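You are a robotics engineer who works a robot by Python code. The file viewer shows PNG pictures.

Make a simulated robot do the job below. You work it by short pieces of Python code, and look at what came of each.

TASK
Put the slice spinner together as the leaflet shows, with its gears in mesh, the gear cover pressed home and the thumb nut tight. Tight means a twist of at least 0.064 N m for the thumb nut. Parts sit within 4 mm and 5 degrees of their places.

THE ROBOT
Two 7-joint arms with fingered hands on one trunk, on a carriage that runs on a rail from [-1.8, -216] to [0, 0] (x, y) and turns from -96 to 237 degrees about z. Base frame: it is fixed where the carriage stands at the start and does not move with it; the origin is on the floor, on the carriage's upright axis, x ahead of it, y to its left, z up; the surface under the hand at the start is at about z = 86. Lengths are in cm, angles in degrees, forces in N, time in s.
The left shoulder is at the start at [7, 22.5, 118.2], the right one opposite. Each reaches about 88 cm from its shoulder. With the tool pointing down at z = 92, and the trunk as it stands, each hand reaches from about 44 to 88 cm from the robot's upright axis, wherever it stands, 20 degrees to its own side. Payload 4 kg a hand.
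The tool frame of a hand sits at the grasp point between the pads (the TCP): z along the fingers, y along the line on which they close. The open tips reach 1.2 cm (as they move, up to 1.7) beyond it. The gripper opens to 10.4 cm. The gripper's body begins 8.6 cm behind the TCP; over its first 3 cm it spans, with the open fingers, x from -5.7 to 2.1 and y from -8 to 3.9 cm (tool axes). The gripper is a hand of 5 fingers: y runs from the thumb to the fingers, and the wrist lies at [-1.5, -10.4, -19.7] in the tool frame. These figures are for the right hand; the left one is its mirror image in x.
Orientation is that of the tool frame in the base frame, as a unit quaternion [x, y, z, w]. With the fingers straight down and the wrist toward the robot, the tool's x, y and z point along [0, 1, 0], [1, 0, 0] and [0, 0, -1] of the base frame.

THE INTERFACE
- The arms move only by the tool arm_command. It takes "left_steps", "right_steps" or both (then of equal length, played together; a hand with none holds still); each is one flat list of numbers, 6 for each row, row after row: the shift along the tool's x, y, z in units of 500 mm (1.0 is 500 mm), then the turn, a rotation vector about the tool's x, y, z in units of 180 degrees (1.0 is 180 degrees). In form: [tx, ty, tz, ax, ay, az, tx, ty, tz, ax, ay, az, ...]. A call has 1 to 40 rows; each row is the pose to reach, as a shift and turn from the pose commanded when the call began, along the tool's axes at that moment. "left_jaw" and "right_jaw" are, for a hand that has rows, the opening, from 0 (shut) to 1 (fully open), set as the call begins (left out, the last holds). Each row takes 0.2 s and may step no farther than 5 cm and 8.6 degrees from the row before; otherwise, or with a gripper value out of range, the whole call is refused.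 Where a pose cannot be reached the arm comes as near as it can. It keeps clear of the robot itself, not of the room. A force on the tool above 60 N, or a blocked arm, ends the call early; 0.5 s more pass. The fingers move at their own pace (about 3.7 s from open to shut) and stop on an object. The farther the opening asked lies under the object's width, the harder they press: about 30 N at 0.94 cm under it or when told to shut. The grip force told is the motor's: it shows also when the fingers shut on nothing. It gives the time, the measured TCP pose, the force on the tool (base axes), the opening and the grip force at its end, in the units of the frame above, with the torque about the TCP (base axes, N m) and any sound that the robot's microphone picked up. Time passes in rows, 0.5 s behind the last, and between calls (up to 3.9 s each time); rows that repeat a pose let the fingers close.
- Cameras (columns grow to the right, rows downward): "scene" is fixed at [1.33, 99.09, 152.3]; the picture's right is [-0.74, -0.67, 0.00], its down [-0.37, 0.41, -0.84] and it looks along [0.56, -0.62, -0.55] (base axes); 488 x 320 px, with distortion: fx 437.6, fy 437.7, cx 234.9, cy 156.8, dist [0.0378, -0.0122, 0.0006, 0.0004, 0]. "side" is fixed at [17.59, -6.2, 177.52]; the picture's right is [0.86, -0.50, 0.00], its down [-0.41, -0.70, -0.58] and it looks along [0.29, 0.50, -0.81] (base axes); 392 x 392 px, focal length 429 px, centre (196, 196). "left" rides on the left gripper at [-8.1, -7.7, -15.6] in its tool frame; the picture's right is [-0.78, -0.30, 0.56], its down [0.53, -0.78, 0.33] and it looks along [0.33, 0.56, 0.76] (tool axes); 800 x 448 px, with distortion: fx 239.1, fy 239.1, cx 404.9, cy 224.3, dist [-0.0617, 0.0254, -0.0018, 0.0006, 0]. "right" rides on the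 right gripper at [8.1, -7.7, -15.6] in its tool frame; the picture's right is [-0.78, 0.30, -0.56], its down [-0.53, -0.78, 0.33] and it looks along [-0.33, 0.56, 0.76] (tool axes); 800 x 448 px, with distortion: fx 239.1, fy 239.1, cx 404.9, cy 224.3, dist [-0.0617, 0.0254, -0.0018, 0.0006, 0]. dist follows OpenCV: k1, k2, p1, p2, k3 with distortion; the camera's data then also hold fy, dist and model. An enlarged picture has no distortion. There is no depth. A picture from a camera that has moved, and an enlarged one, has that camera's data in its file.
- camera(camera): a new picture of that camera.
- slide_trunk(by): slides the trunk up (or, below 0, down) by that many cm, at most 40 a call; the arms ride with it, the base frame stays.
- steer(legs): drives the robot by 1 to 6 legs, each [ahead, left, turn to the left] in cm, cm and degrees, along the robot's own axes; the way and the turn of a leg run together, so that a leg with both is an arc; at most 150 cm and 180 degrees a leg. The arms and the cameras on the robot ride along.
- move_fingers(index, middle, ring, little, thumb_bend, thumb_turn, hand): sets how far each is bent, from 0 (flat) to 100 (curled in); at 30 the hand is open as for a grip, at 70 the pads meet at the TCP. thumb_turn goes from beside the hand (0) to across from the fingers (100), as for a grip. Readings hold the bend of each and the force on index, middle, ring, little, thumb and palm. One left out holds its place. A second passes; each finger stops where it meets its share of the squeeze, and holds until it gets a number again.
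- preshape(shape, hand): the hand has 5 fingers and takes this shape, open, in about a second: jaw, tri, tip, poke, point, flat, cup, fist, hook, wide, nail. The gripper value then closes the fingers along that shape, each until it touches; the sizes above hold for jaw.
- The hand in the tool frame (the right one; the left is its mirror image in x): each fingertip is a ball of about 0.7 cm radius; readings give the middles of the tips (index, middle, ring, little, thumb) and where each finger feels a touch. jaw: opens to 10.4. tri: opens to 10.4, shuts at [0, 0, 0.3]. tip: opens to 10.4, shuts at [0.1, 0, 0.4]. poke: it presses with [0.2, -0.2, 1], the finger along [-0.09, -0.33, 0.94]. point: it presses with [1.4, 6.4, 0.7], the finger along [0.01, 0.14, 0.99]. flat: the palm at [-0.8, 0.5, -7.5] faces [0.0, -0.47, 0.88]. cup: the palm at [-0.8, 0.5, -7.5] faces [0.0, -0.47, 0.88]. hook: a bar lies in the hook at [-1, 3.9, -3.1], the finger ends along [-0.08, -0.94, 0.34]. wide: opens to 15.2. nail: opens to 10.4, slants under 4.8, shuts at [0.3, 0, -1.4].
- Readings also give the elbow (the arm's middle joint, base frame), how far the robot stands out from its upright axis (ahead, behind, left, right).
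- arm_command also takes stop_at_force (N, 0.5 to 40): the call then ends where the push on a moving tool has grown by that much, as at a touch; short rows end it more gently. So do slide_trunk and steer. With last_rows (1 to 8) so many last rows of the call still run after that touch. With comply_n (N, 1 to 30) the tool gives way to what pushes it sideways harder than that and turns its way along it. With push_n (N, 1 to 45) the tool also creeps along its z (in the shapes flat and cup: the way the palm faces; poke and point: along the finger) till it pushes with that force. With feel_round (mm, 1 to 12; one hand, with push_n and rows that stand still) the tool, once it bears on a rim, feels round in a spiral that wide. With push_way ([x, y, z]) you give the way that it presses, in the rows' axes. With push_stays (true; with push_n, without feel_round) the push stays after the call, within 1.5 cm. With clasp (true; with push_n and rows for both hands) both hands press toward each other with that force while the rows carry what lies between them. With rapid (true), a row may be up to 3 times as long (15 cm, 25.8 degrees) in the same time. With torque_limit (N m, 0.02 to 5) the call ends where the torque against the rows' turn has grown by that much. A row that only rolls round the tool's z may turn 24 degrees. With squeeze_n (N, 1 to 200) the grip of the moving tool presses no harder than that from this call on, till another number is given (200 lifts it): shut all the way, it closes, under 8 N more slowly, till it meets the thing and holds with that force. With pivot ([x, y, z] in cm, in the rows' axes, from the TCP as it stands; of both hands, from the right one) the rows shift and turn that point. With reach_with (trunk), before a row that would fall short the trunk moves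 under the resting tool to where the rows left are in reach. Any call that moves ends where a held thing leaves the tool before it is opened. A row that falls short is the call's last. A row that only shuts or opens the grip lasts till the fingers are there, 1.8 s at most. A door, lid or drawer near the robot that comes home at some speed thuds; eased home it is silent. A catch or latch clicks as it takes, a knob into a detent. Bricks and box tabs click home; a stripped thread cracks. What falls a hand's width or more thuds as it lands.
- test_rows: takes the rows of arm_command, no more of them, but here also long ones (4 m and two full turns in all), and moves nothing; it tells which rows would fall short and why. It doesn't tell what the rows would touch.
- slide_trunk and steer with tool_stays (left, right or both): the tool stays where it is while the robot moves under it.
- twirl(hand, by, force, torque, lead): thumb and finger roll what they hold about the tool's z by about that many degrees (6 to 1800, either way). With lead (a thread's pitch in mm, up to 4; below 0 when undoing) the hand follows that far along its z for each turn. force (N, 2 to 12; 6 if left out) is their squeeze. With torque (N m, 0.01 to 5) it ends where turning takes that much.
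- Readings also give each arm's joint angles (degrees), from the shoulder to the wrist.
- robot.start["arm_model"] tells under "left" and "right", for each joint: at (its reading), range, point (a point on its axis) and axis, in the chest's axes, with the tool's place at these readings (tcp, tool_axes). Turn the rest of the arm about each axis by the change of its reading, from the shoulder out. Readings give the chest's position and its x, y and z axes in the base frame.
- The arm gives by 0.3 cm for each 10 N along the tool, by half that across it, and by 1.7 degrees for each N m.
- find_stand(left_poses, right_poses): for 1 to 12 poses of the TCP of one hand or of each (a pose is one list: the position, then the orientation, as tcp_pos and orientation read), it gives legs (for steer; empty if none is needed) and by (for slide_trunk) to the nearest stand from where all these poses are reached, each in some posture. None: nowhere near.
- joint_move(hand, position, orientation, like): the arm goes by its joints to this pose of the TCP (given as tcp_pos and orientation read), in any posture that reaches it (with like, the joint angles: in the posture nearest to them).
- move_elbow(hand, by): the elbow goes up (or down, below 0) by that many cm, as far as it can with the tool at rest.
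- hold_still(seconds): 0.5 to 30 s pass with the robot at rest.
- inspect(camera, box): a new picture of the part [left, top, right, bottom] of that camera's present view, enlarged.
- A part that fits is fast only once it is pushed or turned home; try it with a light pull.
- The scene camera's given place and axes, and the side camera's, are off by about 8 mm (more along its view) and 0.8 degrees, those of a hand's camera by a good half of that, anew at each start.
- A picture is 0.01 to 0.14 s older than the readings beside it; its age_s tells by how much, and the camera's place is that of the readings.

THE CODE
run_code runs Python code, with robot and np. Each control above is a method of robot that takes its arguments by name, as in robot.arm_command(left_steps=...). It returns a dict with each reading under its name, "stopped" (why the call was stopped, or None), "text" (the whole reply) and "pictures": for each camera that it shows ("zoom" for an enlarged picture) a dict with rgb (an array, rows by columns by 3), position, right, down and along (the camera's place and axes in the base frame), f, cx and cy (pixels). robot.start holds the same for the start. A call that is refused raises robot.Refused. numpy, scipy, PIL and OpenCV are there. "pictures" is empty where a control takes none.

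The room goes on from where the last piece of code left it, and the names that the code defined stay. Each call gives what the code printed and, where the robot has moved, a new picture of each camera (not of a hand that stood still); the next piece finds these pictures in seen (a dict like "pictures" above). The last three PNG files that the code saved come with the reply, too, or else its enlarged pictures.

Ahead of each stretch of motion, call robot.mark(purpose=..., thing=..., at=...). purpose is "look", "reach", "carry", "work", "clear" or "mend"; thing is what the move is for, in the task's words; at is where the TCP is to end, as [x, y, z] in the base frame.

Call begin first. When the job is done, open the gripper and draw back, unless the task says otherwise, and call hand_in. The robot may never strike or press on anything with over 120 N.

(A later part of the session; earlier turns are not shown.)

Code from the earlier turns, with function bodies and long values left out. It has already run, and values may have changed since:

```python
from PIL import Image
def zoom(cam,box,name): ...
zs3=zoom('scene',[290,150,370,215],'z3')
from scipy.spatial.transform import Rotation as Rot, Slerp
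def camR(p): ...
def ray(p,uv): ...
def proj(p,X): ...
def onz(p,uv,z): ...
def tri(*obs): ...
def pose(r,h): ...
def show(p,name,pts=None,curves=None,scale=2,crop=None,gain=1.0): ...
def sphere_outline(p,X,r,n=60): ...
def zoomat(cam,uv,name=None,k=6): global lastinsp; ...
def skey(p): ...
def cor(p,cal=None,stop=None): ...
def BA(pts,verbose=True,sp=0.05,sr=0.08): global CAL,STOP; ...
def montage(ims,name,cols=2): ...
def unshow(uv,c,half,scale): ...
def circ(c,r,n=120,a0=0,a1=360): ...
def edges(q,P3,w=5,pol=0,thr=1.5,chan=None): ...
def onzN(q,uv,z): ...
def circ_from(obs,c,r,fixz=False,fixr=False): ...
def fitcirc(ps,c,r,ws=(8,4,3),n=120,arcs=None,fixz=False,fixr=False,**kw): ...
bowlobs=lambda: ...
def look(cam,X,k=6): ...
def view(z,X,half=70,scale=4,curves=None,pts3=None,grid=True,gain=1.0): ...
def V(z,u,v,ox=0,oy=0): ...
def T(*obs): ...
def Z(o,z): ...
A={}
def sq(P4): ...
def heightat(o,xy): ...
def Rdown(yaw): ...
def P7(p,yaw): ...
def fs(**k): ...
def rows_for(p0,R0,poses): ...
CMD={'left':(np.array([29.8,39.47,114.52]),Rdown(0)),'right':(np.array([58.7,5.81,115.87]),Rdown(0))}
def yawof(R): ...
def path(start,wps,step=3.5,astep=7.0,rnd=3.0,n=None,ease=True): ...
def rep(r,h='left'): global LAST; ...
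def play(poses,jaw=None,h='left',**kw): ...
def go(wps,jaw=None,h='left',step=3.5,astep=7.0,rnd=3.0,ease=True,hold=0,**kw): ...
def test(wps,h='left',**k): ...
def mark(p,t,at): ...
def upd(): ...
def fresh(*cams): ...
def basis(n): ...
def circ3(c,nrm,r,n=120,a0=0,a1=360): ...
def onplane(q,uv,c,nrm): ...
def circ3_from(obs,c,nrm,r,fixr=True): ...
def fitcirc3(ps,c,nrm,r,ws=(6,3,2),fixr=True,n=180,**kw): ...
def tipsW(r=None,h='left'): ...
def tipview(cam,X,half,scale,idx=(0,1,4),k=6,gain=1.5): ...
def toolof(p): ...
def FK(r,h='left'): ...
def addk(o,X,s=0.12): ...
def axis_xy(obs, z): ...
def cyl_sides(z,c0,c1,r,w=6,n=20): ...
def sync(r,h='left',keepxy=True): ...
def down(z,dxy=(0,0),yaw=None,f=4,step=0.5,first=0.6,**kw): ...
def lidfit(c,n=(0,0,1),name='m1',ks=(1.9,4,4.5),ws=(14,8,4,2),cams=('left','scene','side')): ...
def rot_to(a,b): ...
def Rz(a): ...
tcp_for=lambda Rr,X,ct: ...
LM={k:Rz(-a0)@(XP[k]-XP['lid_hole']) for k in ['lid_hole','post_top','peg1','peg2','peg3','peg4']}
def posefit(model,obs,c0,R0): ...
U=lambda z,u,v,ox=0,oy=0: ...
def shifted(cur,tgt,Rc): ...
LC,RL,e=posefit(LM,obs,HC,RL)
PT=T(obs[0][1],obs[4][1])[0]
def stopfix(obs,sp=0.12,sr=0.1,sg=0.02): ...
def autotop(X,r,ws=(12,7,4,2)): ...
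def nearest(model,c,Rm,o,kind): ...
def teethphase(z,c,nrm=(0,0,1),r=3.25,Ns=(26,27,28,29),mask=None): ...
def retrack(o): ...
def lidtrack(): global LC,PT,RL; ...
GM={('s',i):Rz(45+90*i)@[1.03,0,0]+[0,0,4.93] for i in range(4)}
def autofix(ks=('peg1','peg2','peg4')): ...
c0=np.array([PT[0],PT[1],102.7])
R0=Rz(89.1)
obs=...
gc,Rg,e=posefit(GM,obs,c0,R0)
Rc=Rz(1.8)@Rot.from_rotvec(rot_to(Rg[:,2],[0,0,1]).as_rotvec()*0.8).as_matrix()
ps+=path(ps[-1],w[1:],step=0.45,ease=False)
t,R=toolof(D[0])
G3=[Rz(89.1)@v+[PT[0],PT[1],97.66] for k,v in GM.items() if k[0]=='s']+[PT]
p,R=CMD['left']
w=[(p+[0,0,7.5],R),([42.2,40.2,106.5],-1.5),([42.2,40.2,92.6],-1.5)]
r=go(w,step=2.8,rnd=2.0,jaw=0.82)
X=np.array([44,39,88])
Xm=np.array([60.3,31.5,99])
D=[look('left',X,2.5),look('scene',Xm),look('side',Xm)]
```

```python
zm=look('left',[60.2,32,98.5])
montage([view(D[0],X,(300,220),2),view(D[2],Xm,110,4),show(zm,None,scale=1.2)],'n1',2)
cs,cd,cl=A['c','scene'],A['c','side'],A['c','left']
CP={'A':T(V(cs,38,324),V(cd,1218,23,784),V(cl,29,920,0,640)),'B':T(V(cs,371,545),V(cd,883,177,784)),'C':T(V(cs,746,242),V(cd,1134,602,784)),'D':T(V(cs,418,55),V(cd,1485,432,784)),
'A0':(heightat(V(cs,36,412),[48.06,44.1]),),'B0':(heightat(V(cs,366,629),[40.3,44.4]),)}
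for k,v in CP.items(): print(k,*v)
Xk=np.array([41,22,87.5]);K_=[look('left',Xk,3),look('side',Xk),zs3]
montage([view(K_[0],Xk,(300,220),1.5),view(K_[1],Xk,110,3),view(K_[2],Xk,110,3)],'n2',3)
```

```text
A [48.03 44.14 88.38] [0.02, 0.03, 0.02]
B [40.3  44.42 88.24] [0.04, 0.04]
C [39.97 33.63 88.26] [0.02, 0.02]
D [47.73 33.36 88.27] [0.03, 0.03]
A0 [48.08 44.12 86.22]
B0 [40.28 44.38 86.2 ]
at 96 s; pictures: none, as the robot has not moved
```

View /workdir/runs/start0/n1.png

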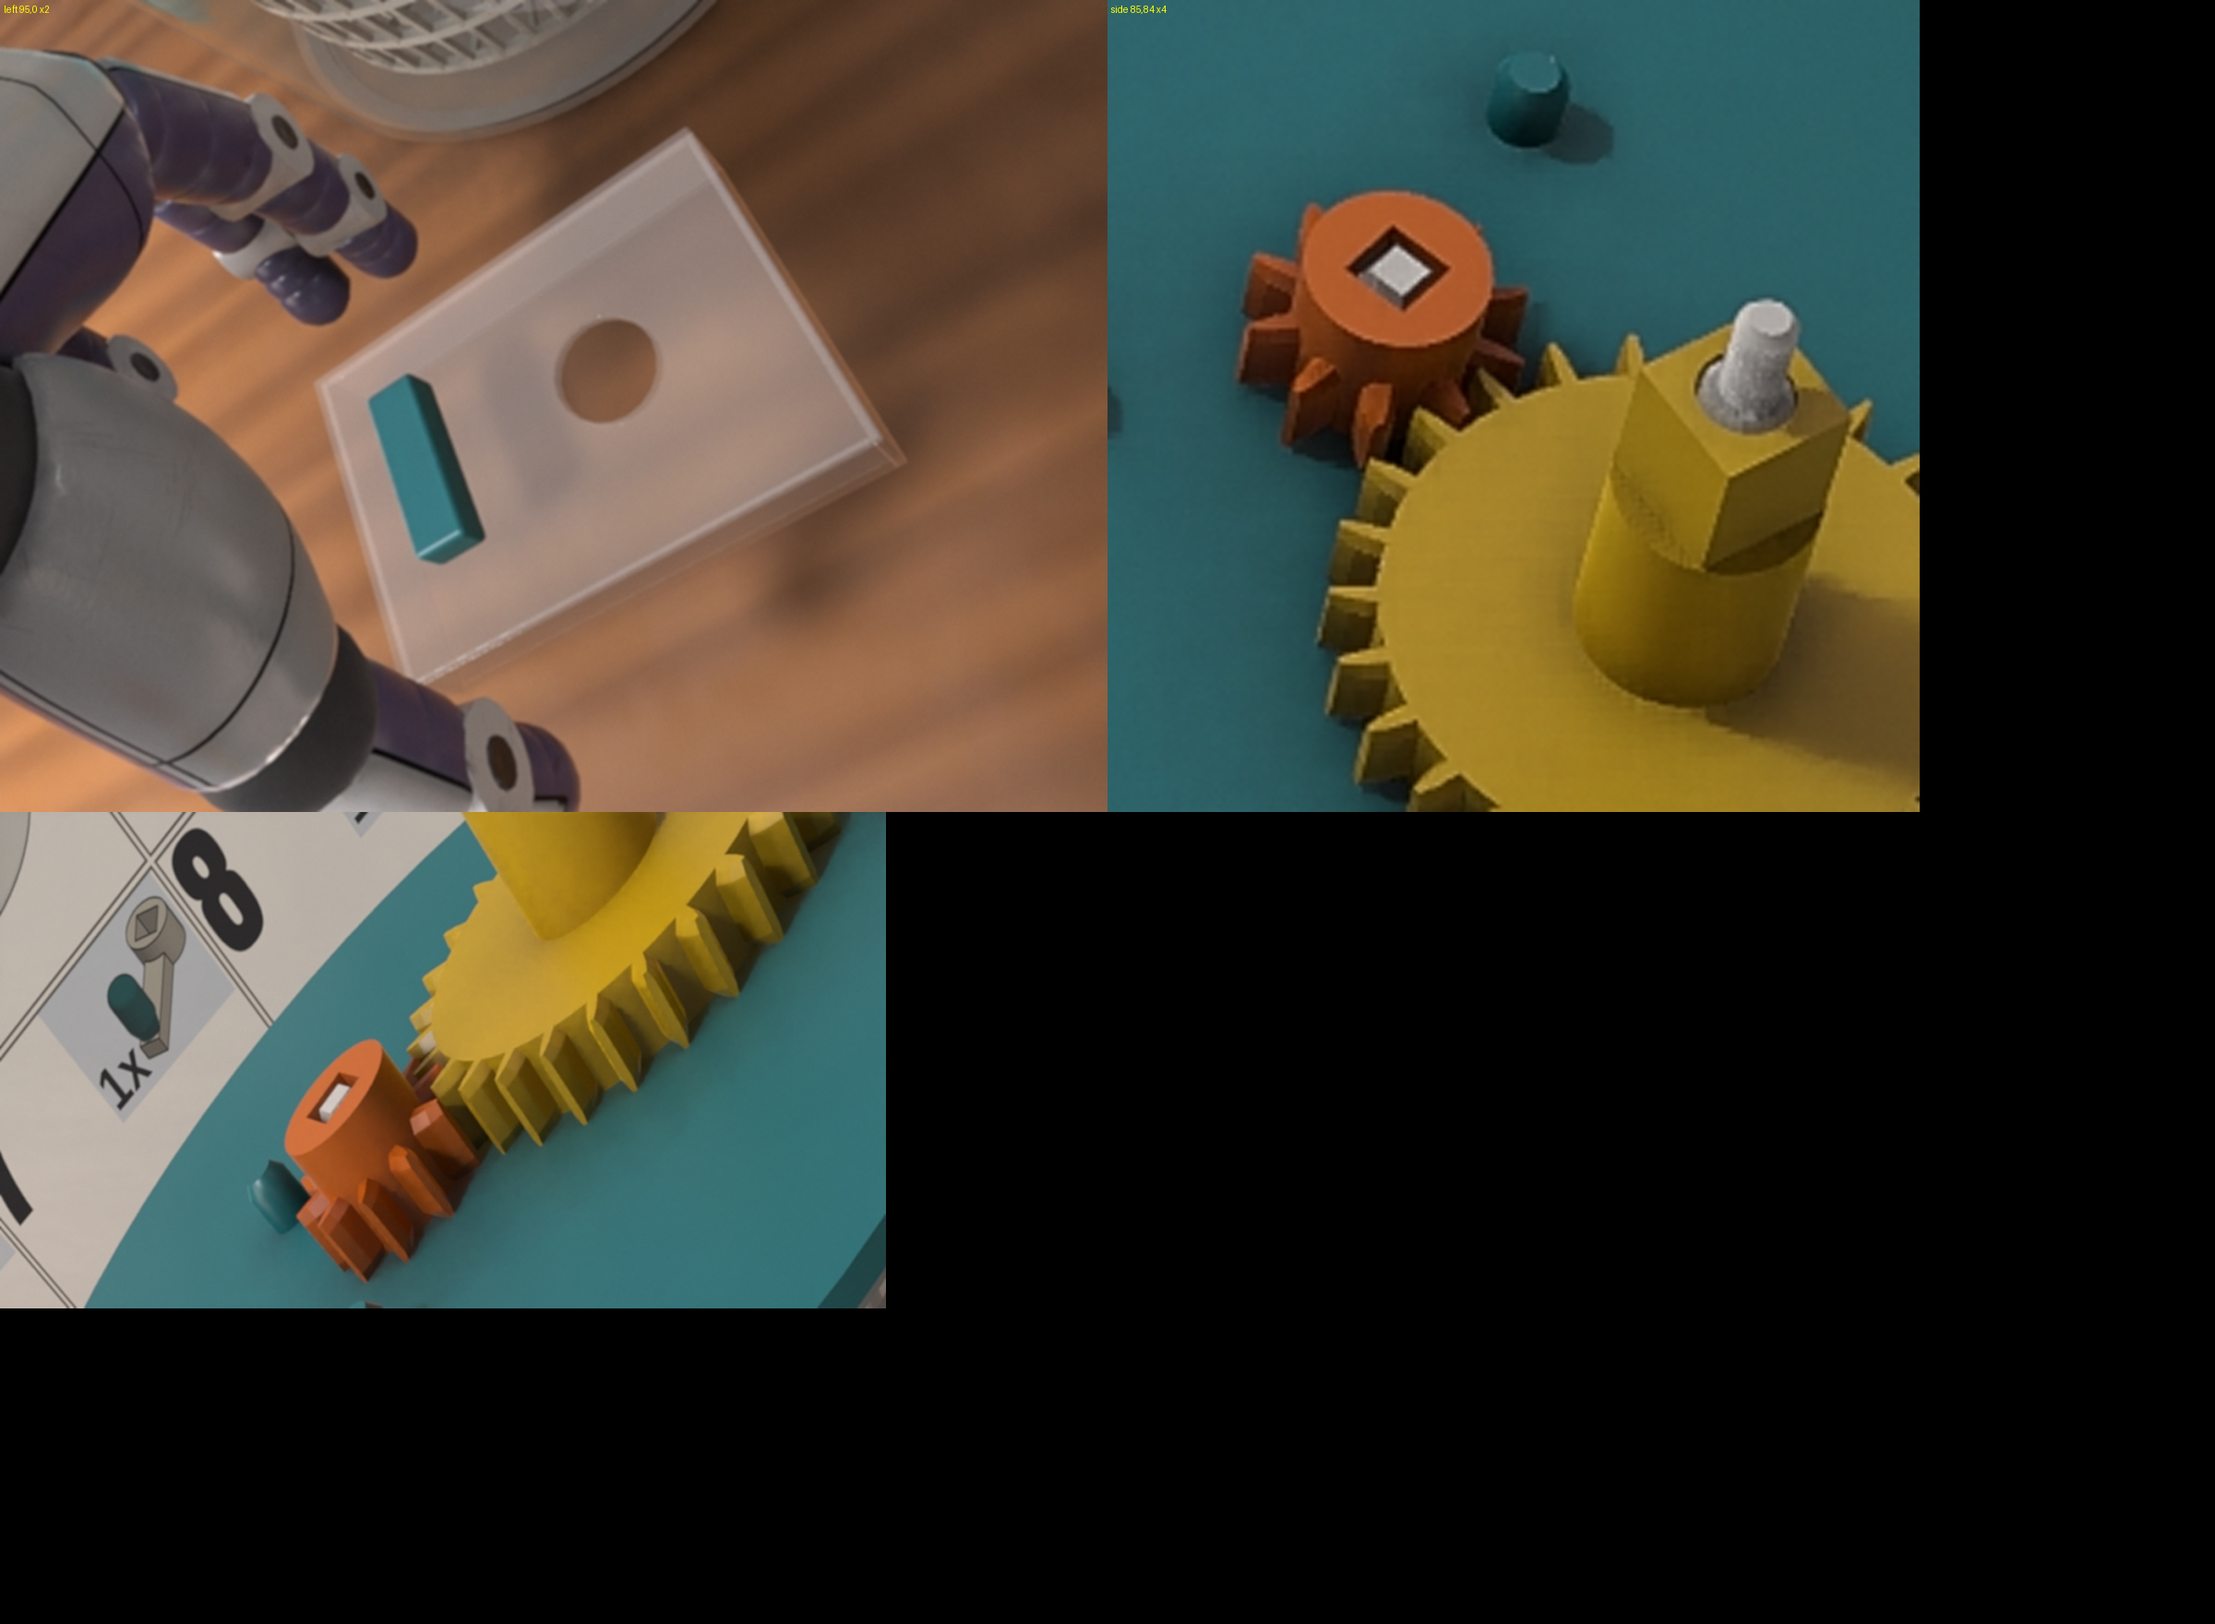

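View /workdir/runs/start0/n2.png

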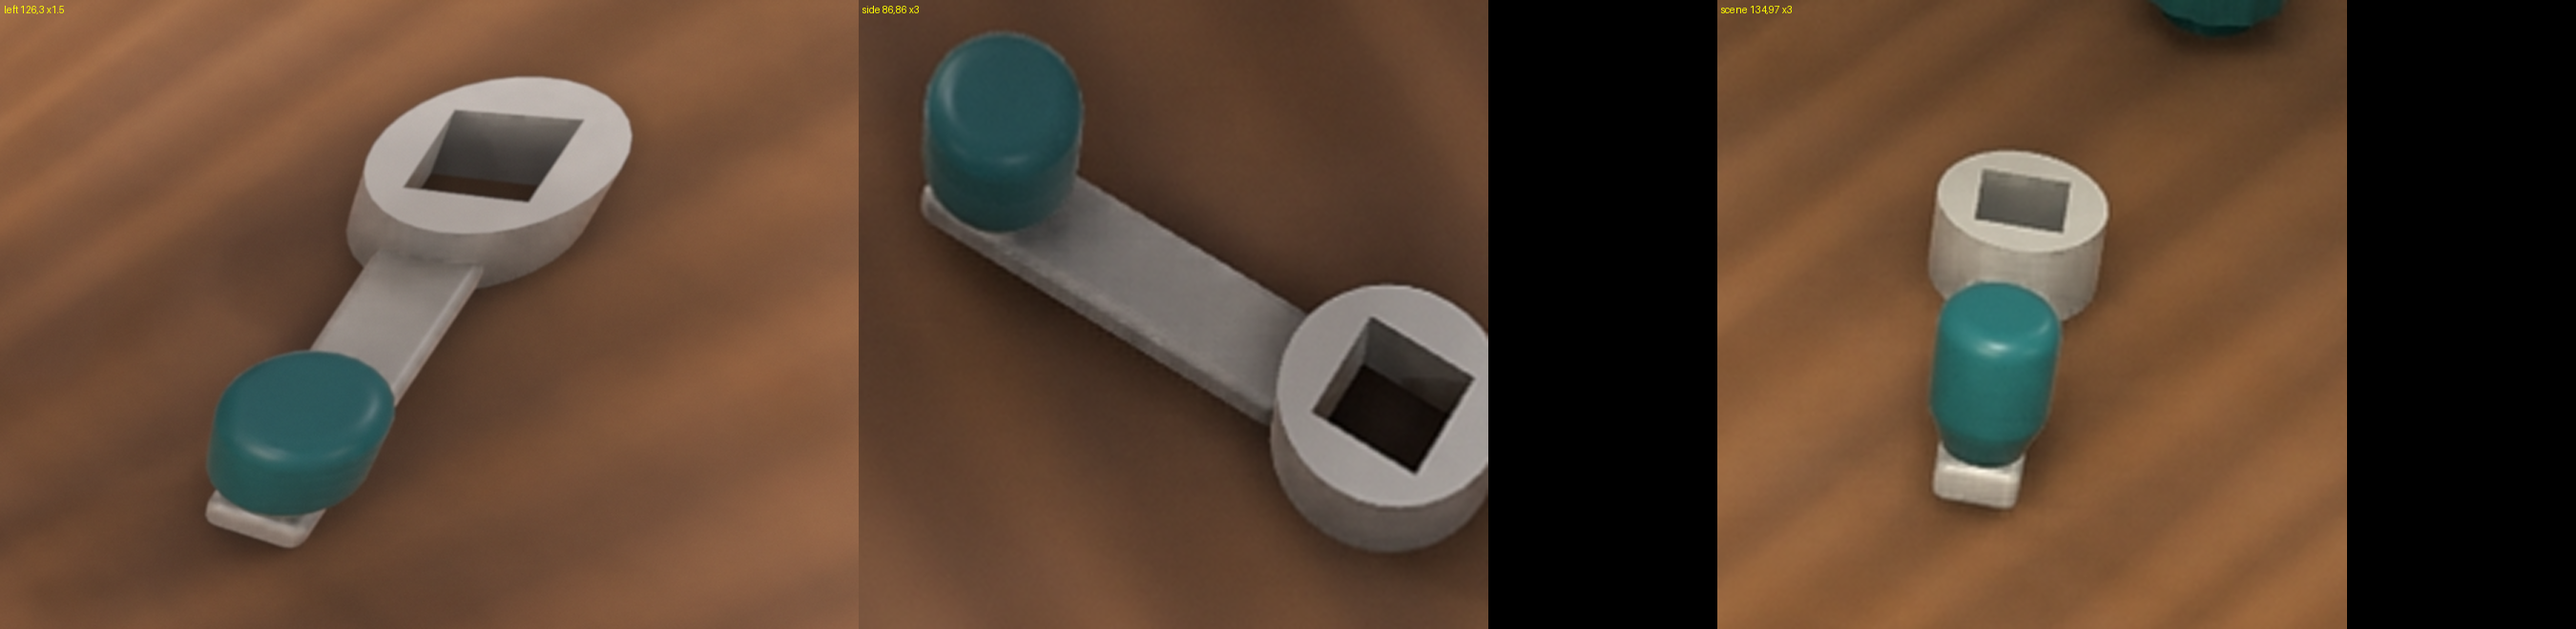

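```python
s=2700/2576
KQ=[T(V(K_[0],a[0]*s,a[1]*s),V(K_[1],b[0]*s,b[1]*s,900),V(K_[2],c_[0]*s,c_[1]*s,1800))[0] for a,b,c_ in [((455,110),(1475,378),(1982,168)),((585,120),(1416,475),(2071,183)),((528,203),(1311,412),(2063,233)),((403,187),(1371,316),(1975,219))]]
KN=T(V(K_[0],304*s,407*s),V(K_[1],1004*s,98*s,900),V(K_[2],1999*s,312*s,1800))[0]
print(np.mean(KQ,0),sq(KQ),KN,np.degrees(np.arctan2(*(KN-np.mean(KQ,0))[1::-1])))
r=go([([44.12,40.15,90.2],-1.8),([44.12,40.15,88.0],-1.8)],step=1.2,rnd=0.6)
print(r['left_fingertips'])
if not r['stopped'] and max(r['left_finger forces'])<1:
    r=play([CMD['left']],jaw=0.0,squeeze_n=25);print(r['left_fingertips'])
fresh('left')
CM={('c',i):np.array([3.085+sx*5.395,sy*3.875,2.06]) for i,(sx,sy) in enumerate([(-1,1),(-1,-1),(1,-1),(1,1)])}
CM.update({('b',i):CM['c',i]*[1,1,0] for i in range(4)});CM['h',0]=np.array([4.54,0,2.06])
Rv=Rz(-91.8);cv_=np.array([44.0,38.89,86.23])-Rv@[3.085,0,0]
X=np.array([44,39,88]);D=[look('left',X,2),look('scene',X),look('side',X)];t,R=toolof(D[0]);print(t)
P3=[Rv@v+cv_ for v in CM.values()]
montage([view(D[0],X,220,1.5,pts3=P3),view(D[1],X,160,2,pts3=P3),view(D[2],X,165,2,pts3=P3)],'n1',3)
```

```text
[42.71 19.72 87.76] (array([42.71, 19.72]), np.float64(26.9), 1.511) [40.1  24.92 89.66] 116.6582192878748
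t 98.0 stopped: None | tcp [43.91 39.98 87.88] yaw -1.8 z-axis [-0.2  0. ] | F [0.1, -0.7, -0.1] M [0.0, -0.02, 0.01] | gap 8.47 grip 0.0 [0.1, 0.0, 0.0, 0.0, 0.1, 0.1]
    ["left joints allow a turn about the tool's z of: [200.0, -130.0]"]
[[-0.96, 4.9, 0.32], [0.9, 4.96, 0.31], [2.44, -0.69, -5.58], [3.65, -0.86, -6.18], [0.06, -5.07, 0.36]]
t 99.3 stopped: None | tcp [43.92 40.01 87.89] yaw -1.8 z-axis [-0.2  0. ] | F [0.4, 0.3, -0.1] M [0.03, 0.02, 0.0] | gap 7.29 grip 25.1 [12.4, 11.4, 0.0, 0.1, 23.9, 0.0]
    ['left_mean force: [-0.02, -0.07, -0.23]', 'left_touch: [[-0.96, 3.9, 0.41], [0.9, 3.89, 0.45], -, -, [-0.01, -3.86, 0.29]]', 'right_mean force: [0.06, -0.12, -0.01]', "left joints allow a turn about the tool's z of: [200.0, -130.0]"]
[[-0.92, 4.28, 0.4], [0.88, 4.27, 0.4], [2.49, -0.81, -6.02], [3.53, -0.79, -6.66], [-0.03, -4.46, 0.3]]
[43.93 40.18 87.79]
at 99 s; pictures: scene, left, side, n1.png
```

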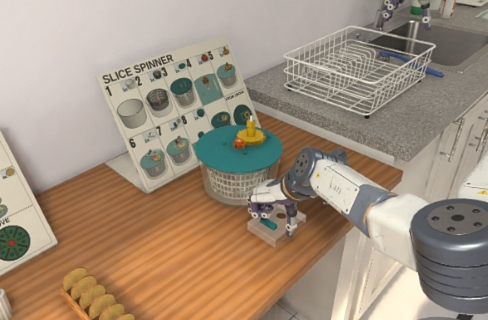

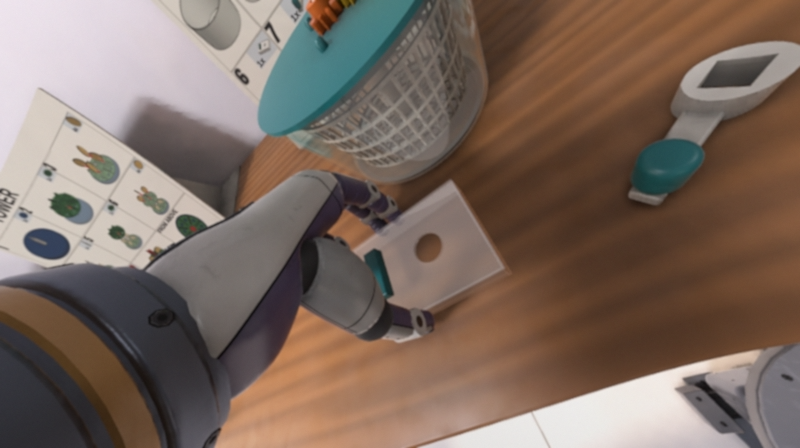

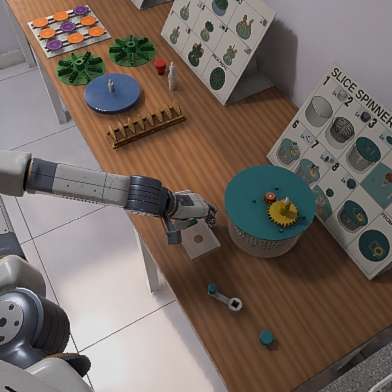

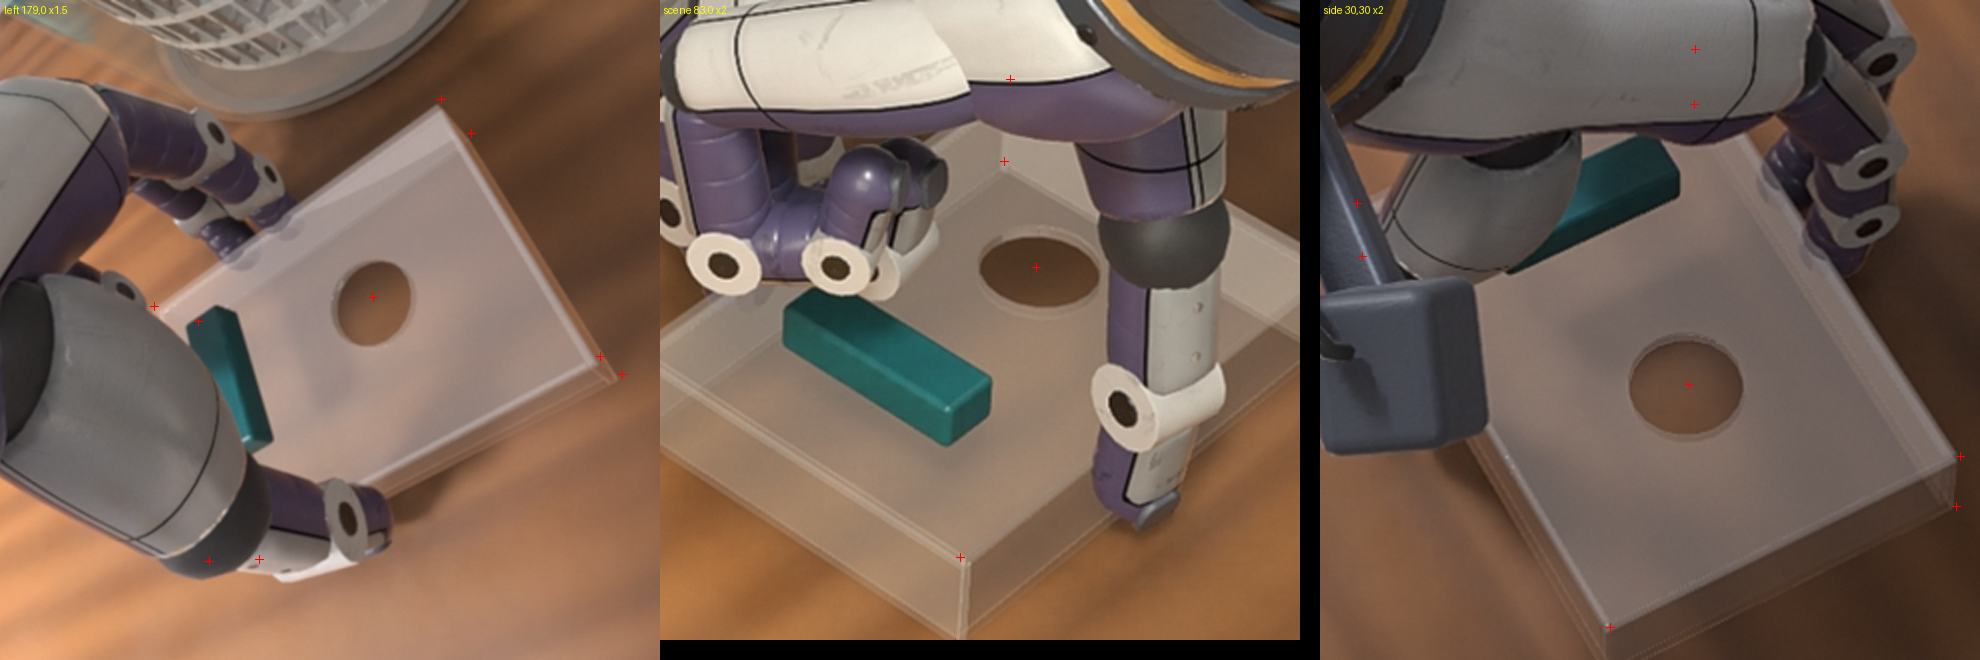

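```python
p,R=CMD['left'];y2=2.65;ht=np.array([-2.7,0.05,0])
g=PT-Rdown(y2)@ht+[0.17,0.03,0];mark('carry','gear cover',[g[0],g[1],99.3])
w=[(p+[-0.2,0,1.5],-1.8),(p+[-2.2,0,5],-1.8),(p+[-2.2,0,16],-1.8),([50,36.5,108.7],0),([g[0],g[1],108.7],y2),([g[0],g[1],103.0],y2)]
test(w,step=2.6,rnd=1.8)
r=go(w,step=2.6,rnd=1.8)
fresh('left','scene','side')
X=LC+RL@[3.085,0,4.6];D=[look('left',X,2),look('scene',X,5.2),look('side',X,5)];t,R=toolof(D[0]);print(t,r['left_fingertips'])
P3=[RL@v+LC+[0,0,3.6] for v in CM.values()]
montage([view(D[0],X,220,2,pts3=P3),view(D[1],X,(240,160),2,pts3=P3),view(D[2],X,195,2.25,pts3=P3)],'n1',2)
```

```text
every row is in reach
t 103.5 stopped: None | tcp [ 60.28  31.5  102.99] yaw 2.6 z-axis [0.2 0. ] | F [0.5, -0.1, -0.6] M [-0.01, -0.01, 0.0] | gap 7.28 grip 25.8 [12.6, 11.2, 0.0, 0.0, 23.9, 0.0]
    ['left_touch: [[-0.79, 3.87, 0.41], [0.85, 3.92, 0.43], -, -, [-0.12, -3.91, 0.3]]', "left joints allow a turn about the tool's z of: [140.0, -160.0]"]
[ 60.19  31.55 102.77] [[-0.81, 4.31, 0.33], [0.88, 4.27, 0.4], [2.5, -0.47, -6.49], [3.66, -0.47, -7.18], [-0.14, -4.43, 0.36]]
at 104 s; pictures: scene, left, side, n1.png
```

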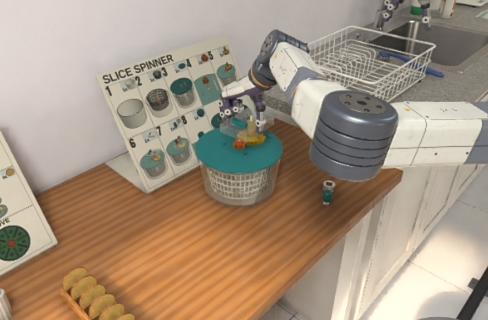

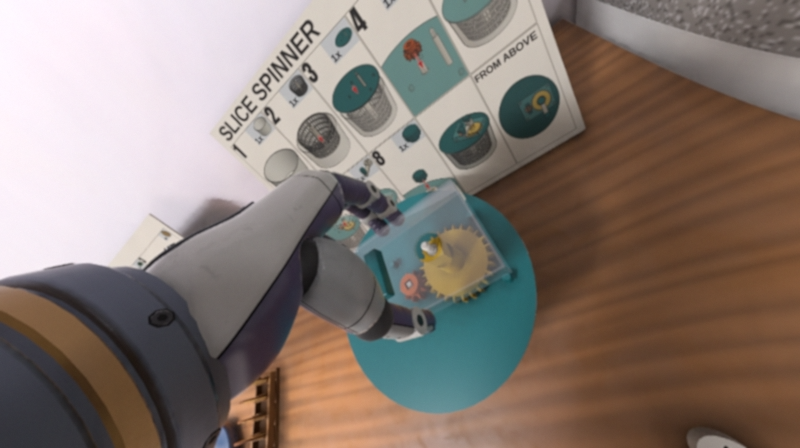

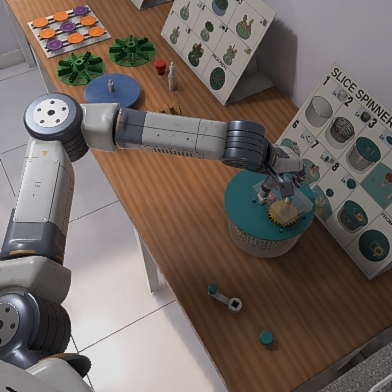

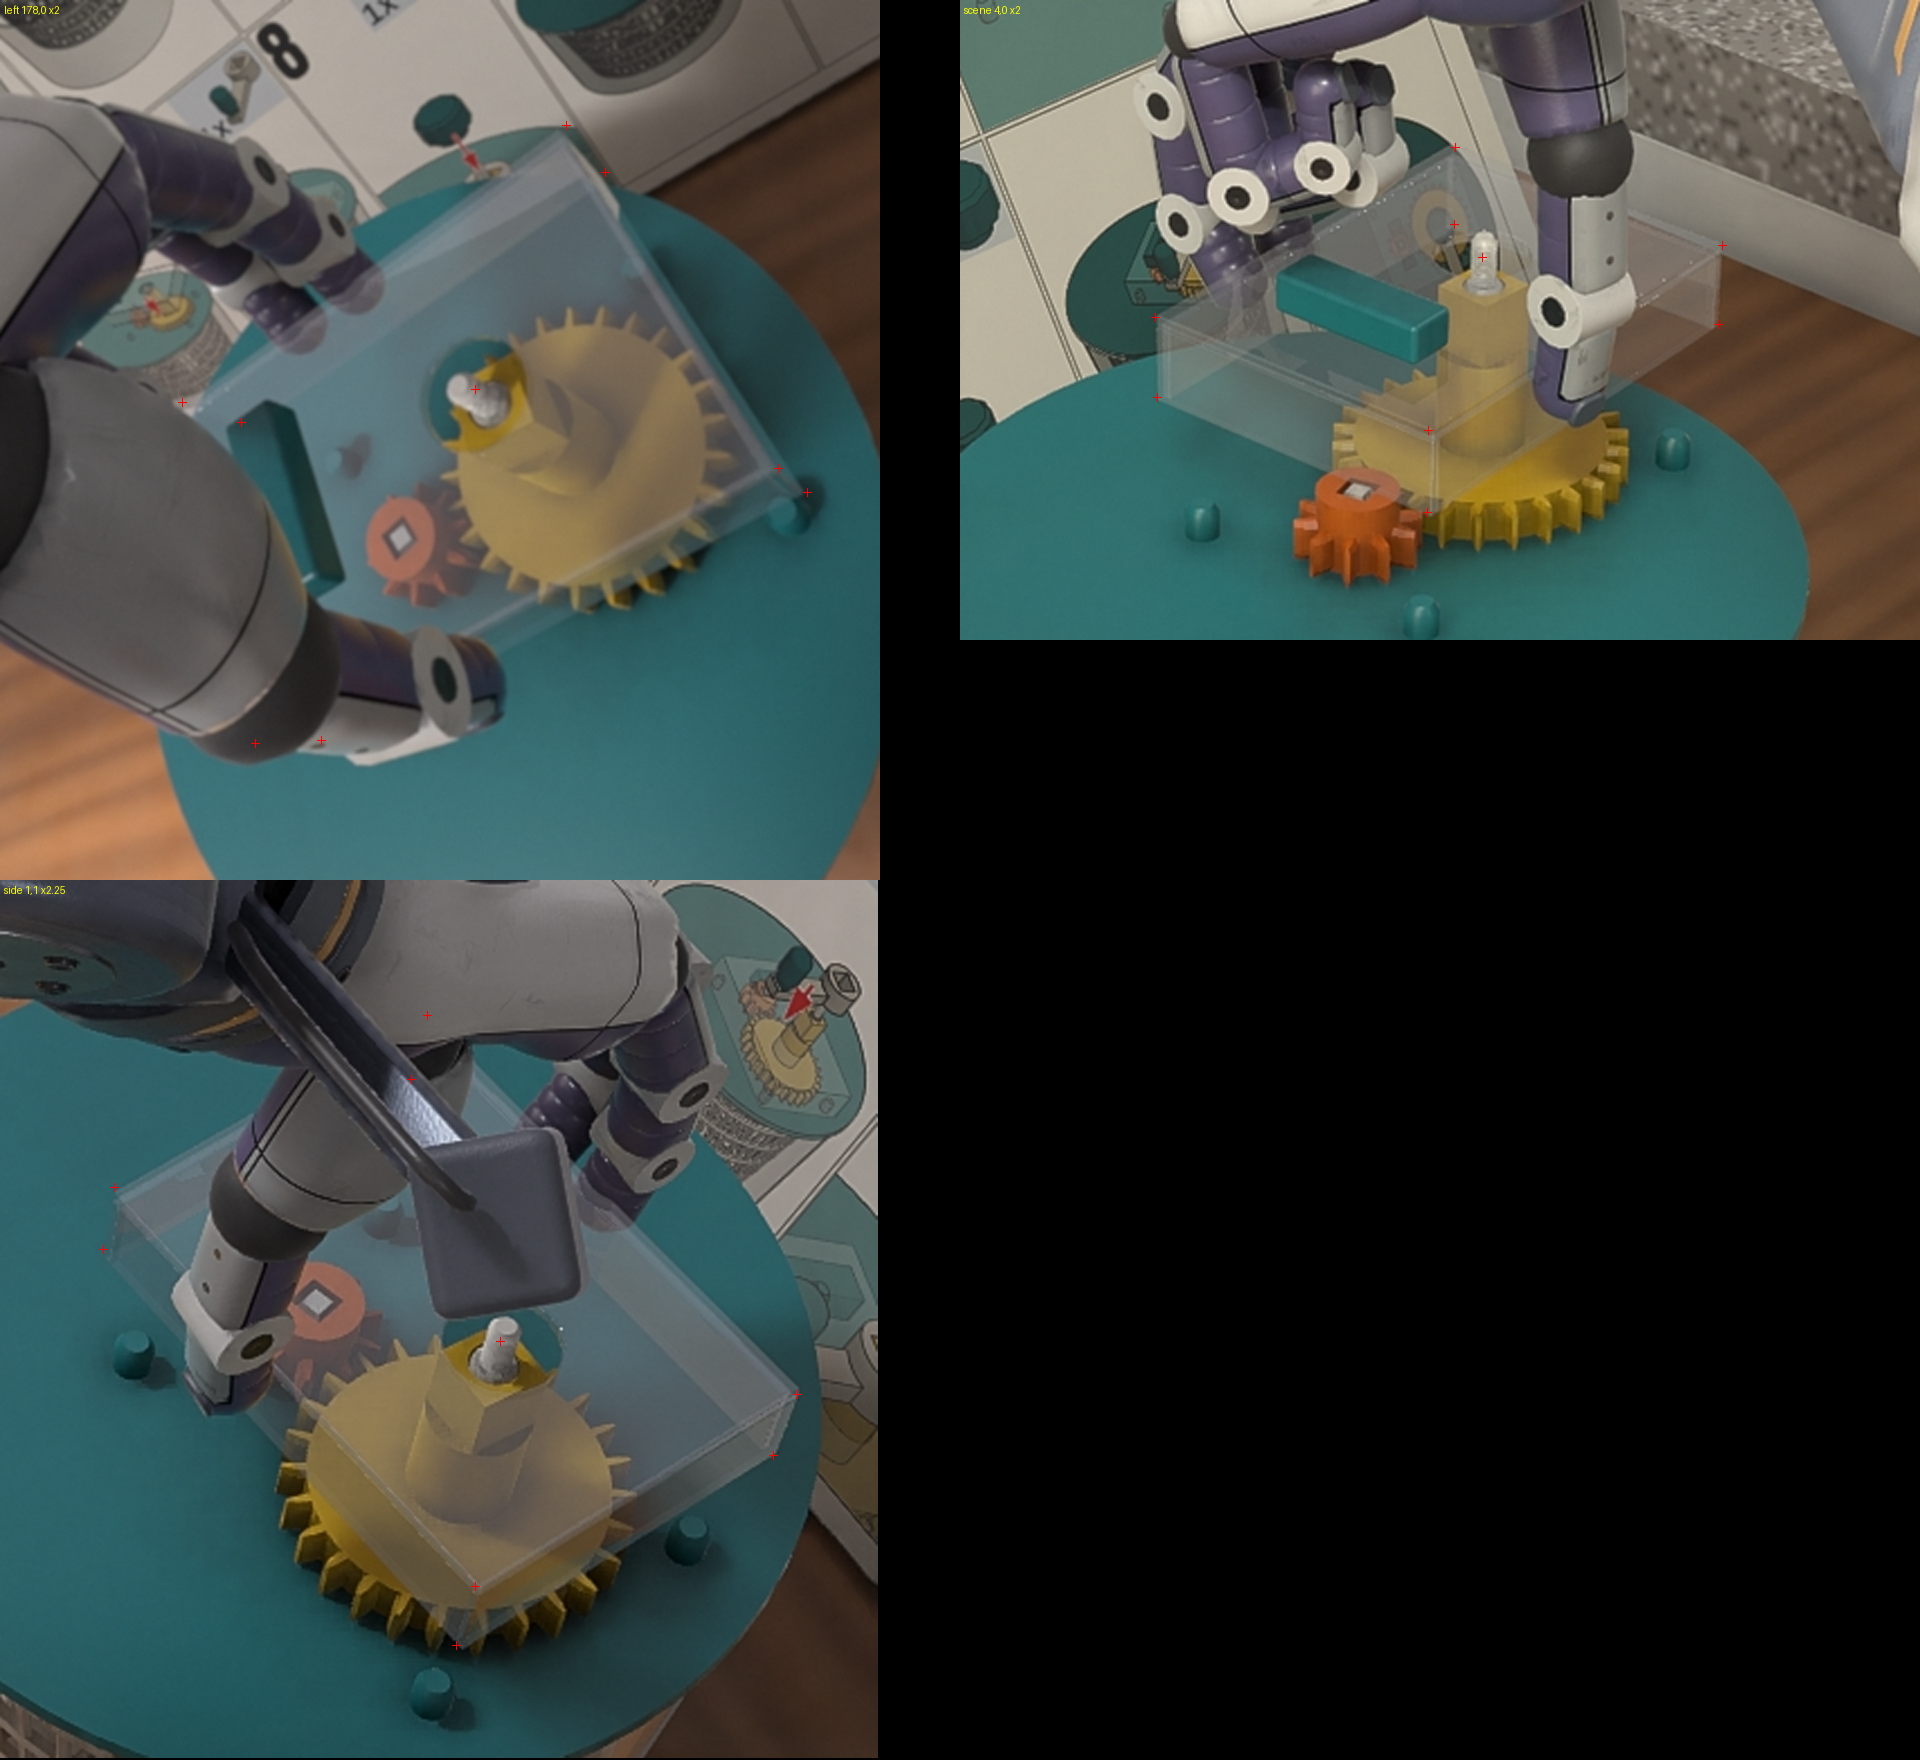

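```python
autofix(('post_top',))
c0=LC+[0,0,3.6]
obs=[(k,V(D[1],u,v,960)) for k,(u,v) in [(('c',0),(1158,317)),(('c',1),(1434,433)),(('c',2),(1722,250)),(('c',3),(1453,151)),(('b',2),(1718,329)),(('b',0),(1160,398))]]
obs+=[(k,V(D[2],u,v,0,880)) for k,(u,v) in [(('c',1),(115,1193)),(('c',2),(479,1591)),(('c',3),(800,1392)),(('b',2),(461,1650)),(('b',3),(775,1453)),(('b',1),(107,1258)),(('h',0),(502,1344))]]
obs+=[(k,V(D[0],u,v)) for k,(u,v) in [(('c',3),(565,130)),(('c',2),(777,470)),(('b',2),(805,494)),(('h',0),(475,394))]]
cc,Rv,e=posefit(CM,obs,c0,RL);hole=cc+Rv@CM['h',0];print(cc,Rv[:2,2]*57.3,np.degrees(np.arctan2(Rv[1,0],Rv[0,0])),e);print('hole',hole,'post',PT)
l2=[('peg2',V(D[2],136,1341,0,880)),('peg4',V(D[2],436,1679,0,880)),('peg1',V(D[2],693,1526,0,880)),('post_top',V(D[2],506,1326,0,880)),('post_top',V(D[1],1484,236,960)),('peg3',V(D[1],1202,503,960)),('peg2',V(D[1],1421.5,600,960)),('peg4',V(D[1],1673,433,960))]
a,b,e=posefit(LM,l2,LC,RL);print(a,np.degrees(np.arctan2(b[1,0],b[0,0])),e)
zh=look('left',hole);view(zh,hole,150,2,curves=[circ(hole,1.2,200)],gain=1.3).save('n2.png')
```

```text
post_top [-0.07  0.09  0.  ] 0.003; stopfix [ 0.06 -0.08  0.  ] [-0.01 -0.01 -0.01] [0.]
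[ 60.18  33.35 101.21] [-0.64 -0.46] -86.68308705382665 [0.03 0.03 0.02 0.05 0.05 0.06 0.02 0.03 0.05 0.01 0.02 0.08 0.02 0.03 0.04 0.02 0.01]
hole [ 60.42  28.8  103.23] post [ 60.39  28.82 103.89]
[60.19 33.36 97.66] -87.49193734094973 [0.04 0.04 0.02 0.03 0.04 0.01 0.01 0.03]
at 104 s; pictures: n2.png
```

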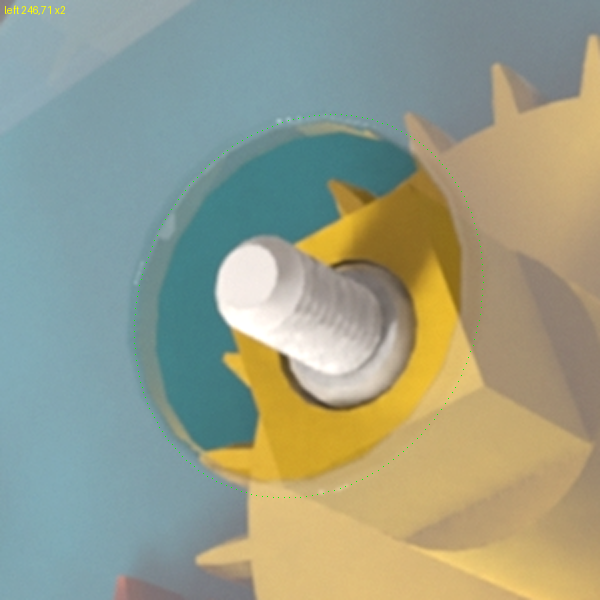

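```python
Rc=Rz(-87.4)@Rv.T
w=[shifted(hole,[PT[0]-0.06,PT[1],102.95],Rc),shifted(hole,[PT[0]-0.06,PT[1],99.5],Rc)]
r=go(w,step=0.35,astep=1.3,rnd=0.01,ease=False,stop_at_force=4)
if r['stopped']: sync(r)
print(w[-1][0],r['left_fingertips'])
def coverview(dz=0):
    global D
    fresh('left')
    X=LC+RL@[3.085,0,1+dz];D=[look('left',X,2),look('scene',X,6),look('side',X,5.2)];t,R=toolof(D[0]);print(t)
    P3=[RL@v+LC+[0,0,dz] for v in CM.values()]
    montage([view(D[0],X,220,2,pts3=P3,gain=1.2),view(D[1],X,(240,160),2,pts3=P3,gain=1.2),view(D[2],X,195,2.25,pts3=P3,gain=1.2)],'n1',2)
coverview()
```

```text
t 106.0 stopped: stopped in row 10 (left hand): the force on the tool changed by as much as was asked; the commanded pose now lies on the row's line, as far along as the tool got | tcp [ 60.17  31.58 100.41] yaw 1.8 z-axis [-0.6 -0.5] | F [0.2, 0.3, 1.7] M [-0.09, -0.03, -0.02] | gap 6.84 grip 25.1 [12.8, 11.5, 0.0, 0.0, 24.1, 0.1]
    ['left_touch: [[-0.9, 3.9, 0.31], [0.91, 3.93, 0.31], -, -, [0.05, -3.86, 0.16]]', "left joints allow a turn about the tool's z of: [160.0, -160.0]", "stopped in row 10 (left hand): the force on the tool changed by as much as was asked; the commanded pose now lies on the row's line, as far along as the tool got"]
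[60.33 31.56 99.24] [[-0.9, 4.35, 0.42], [0.88, 4.27, 0.4], [2.5, -0.47, -6.49], [3.66, -0.47, -7.18], [-0.04, -4.37, 0.31]]
[ 60.21  31.59 100.37]
at 106 s; pictures: scene, left, side, n1.png
```

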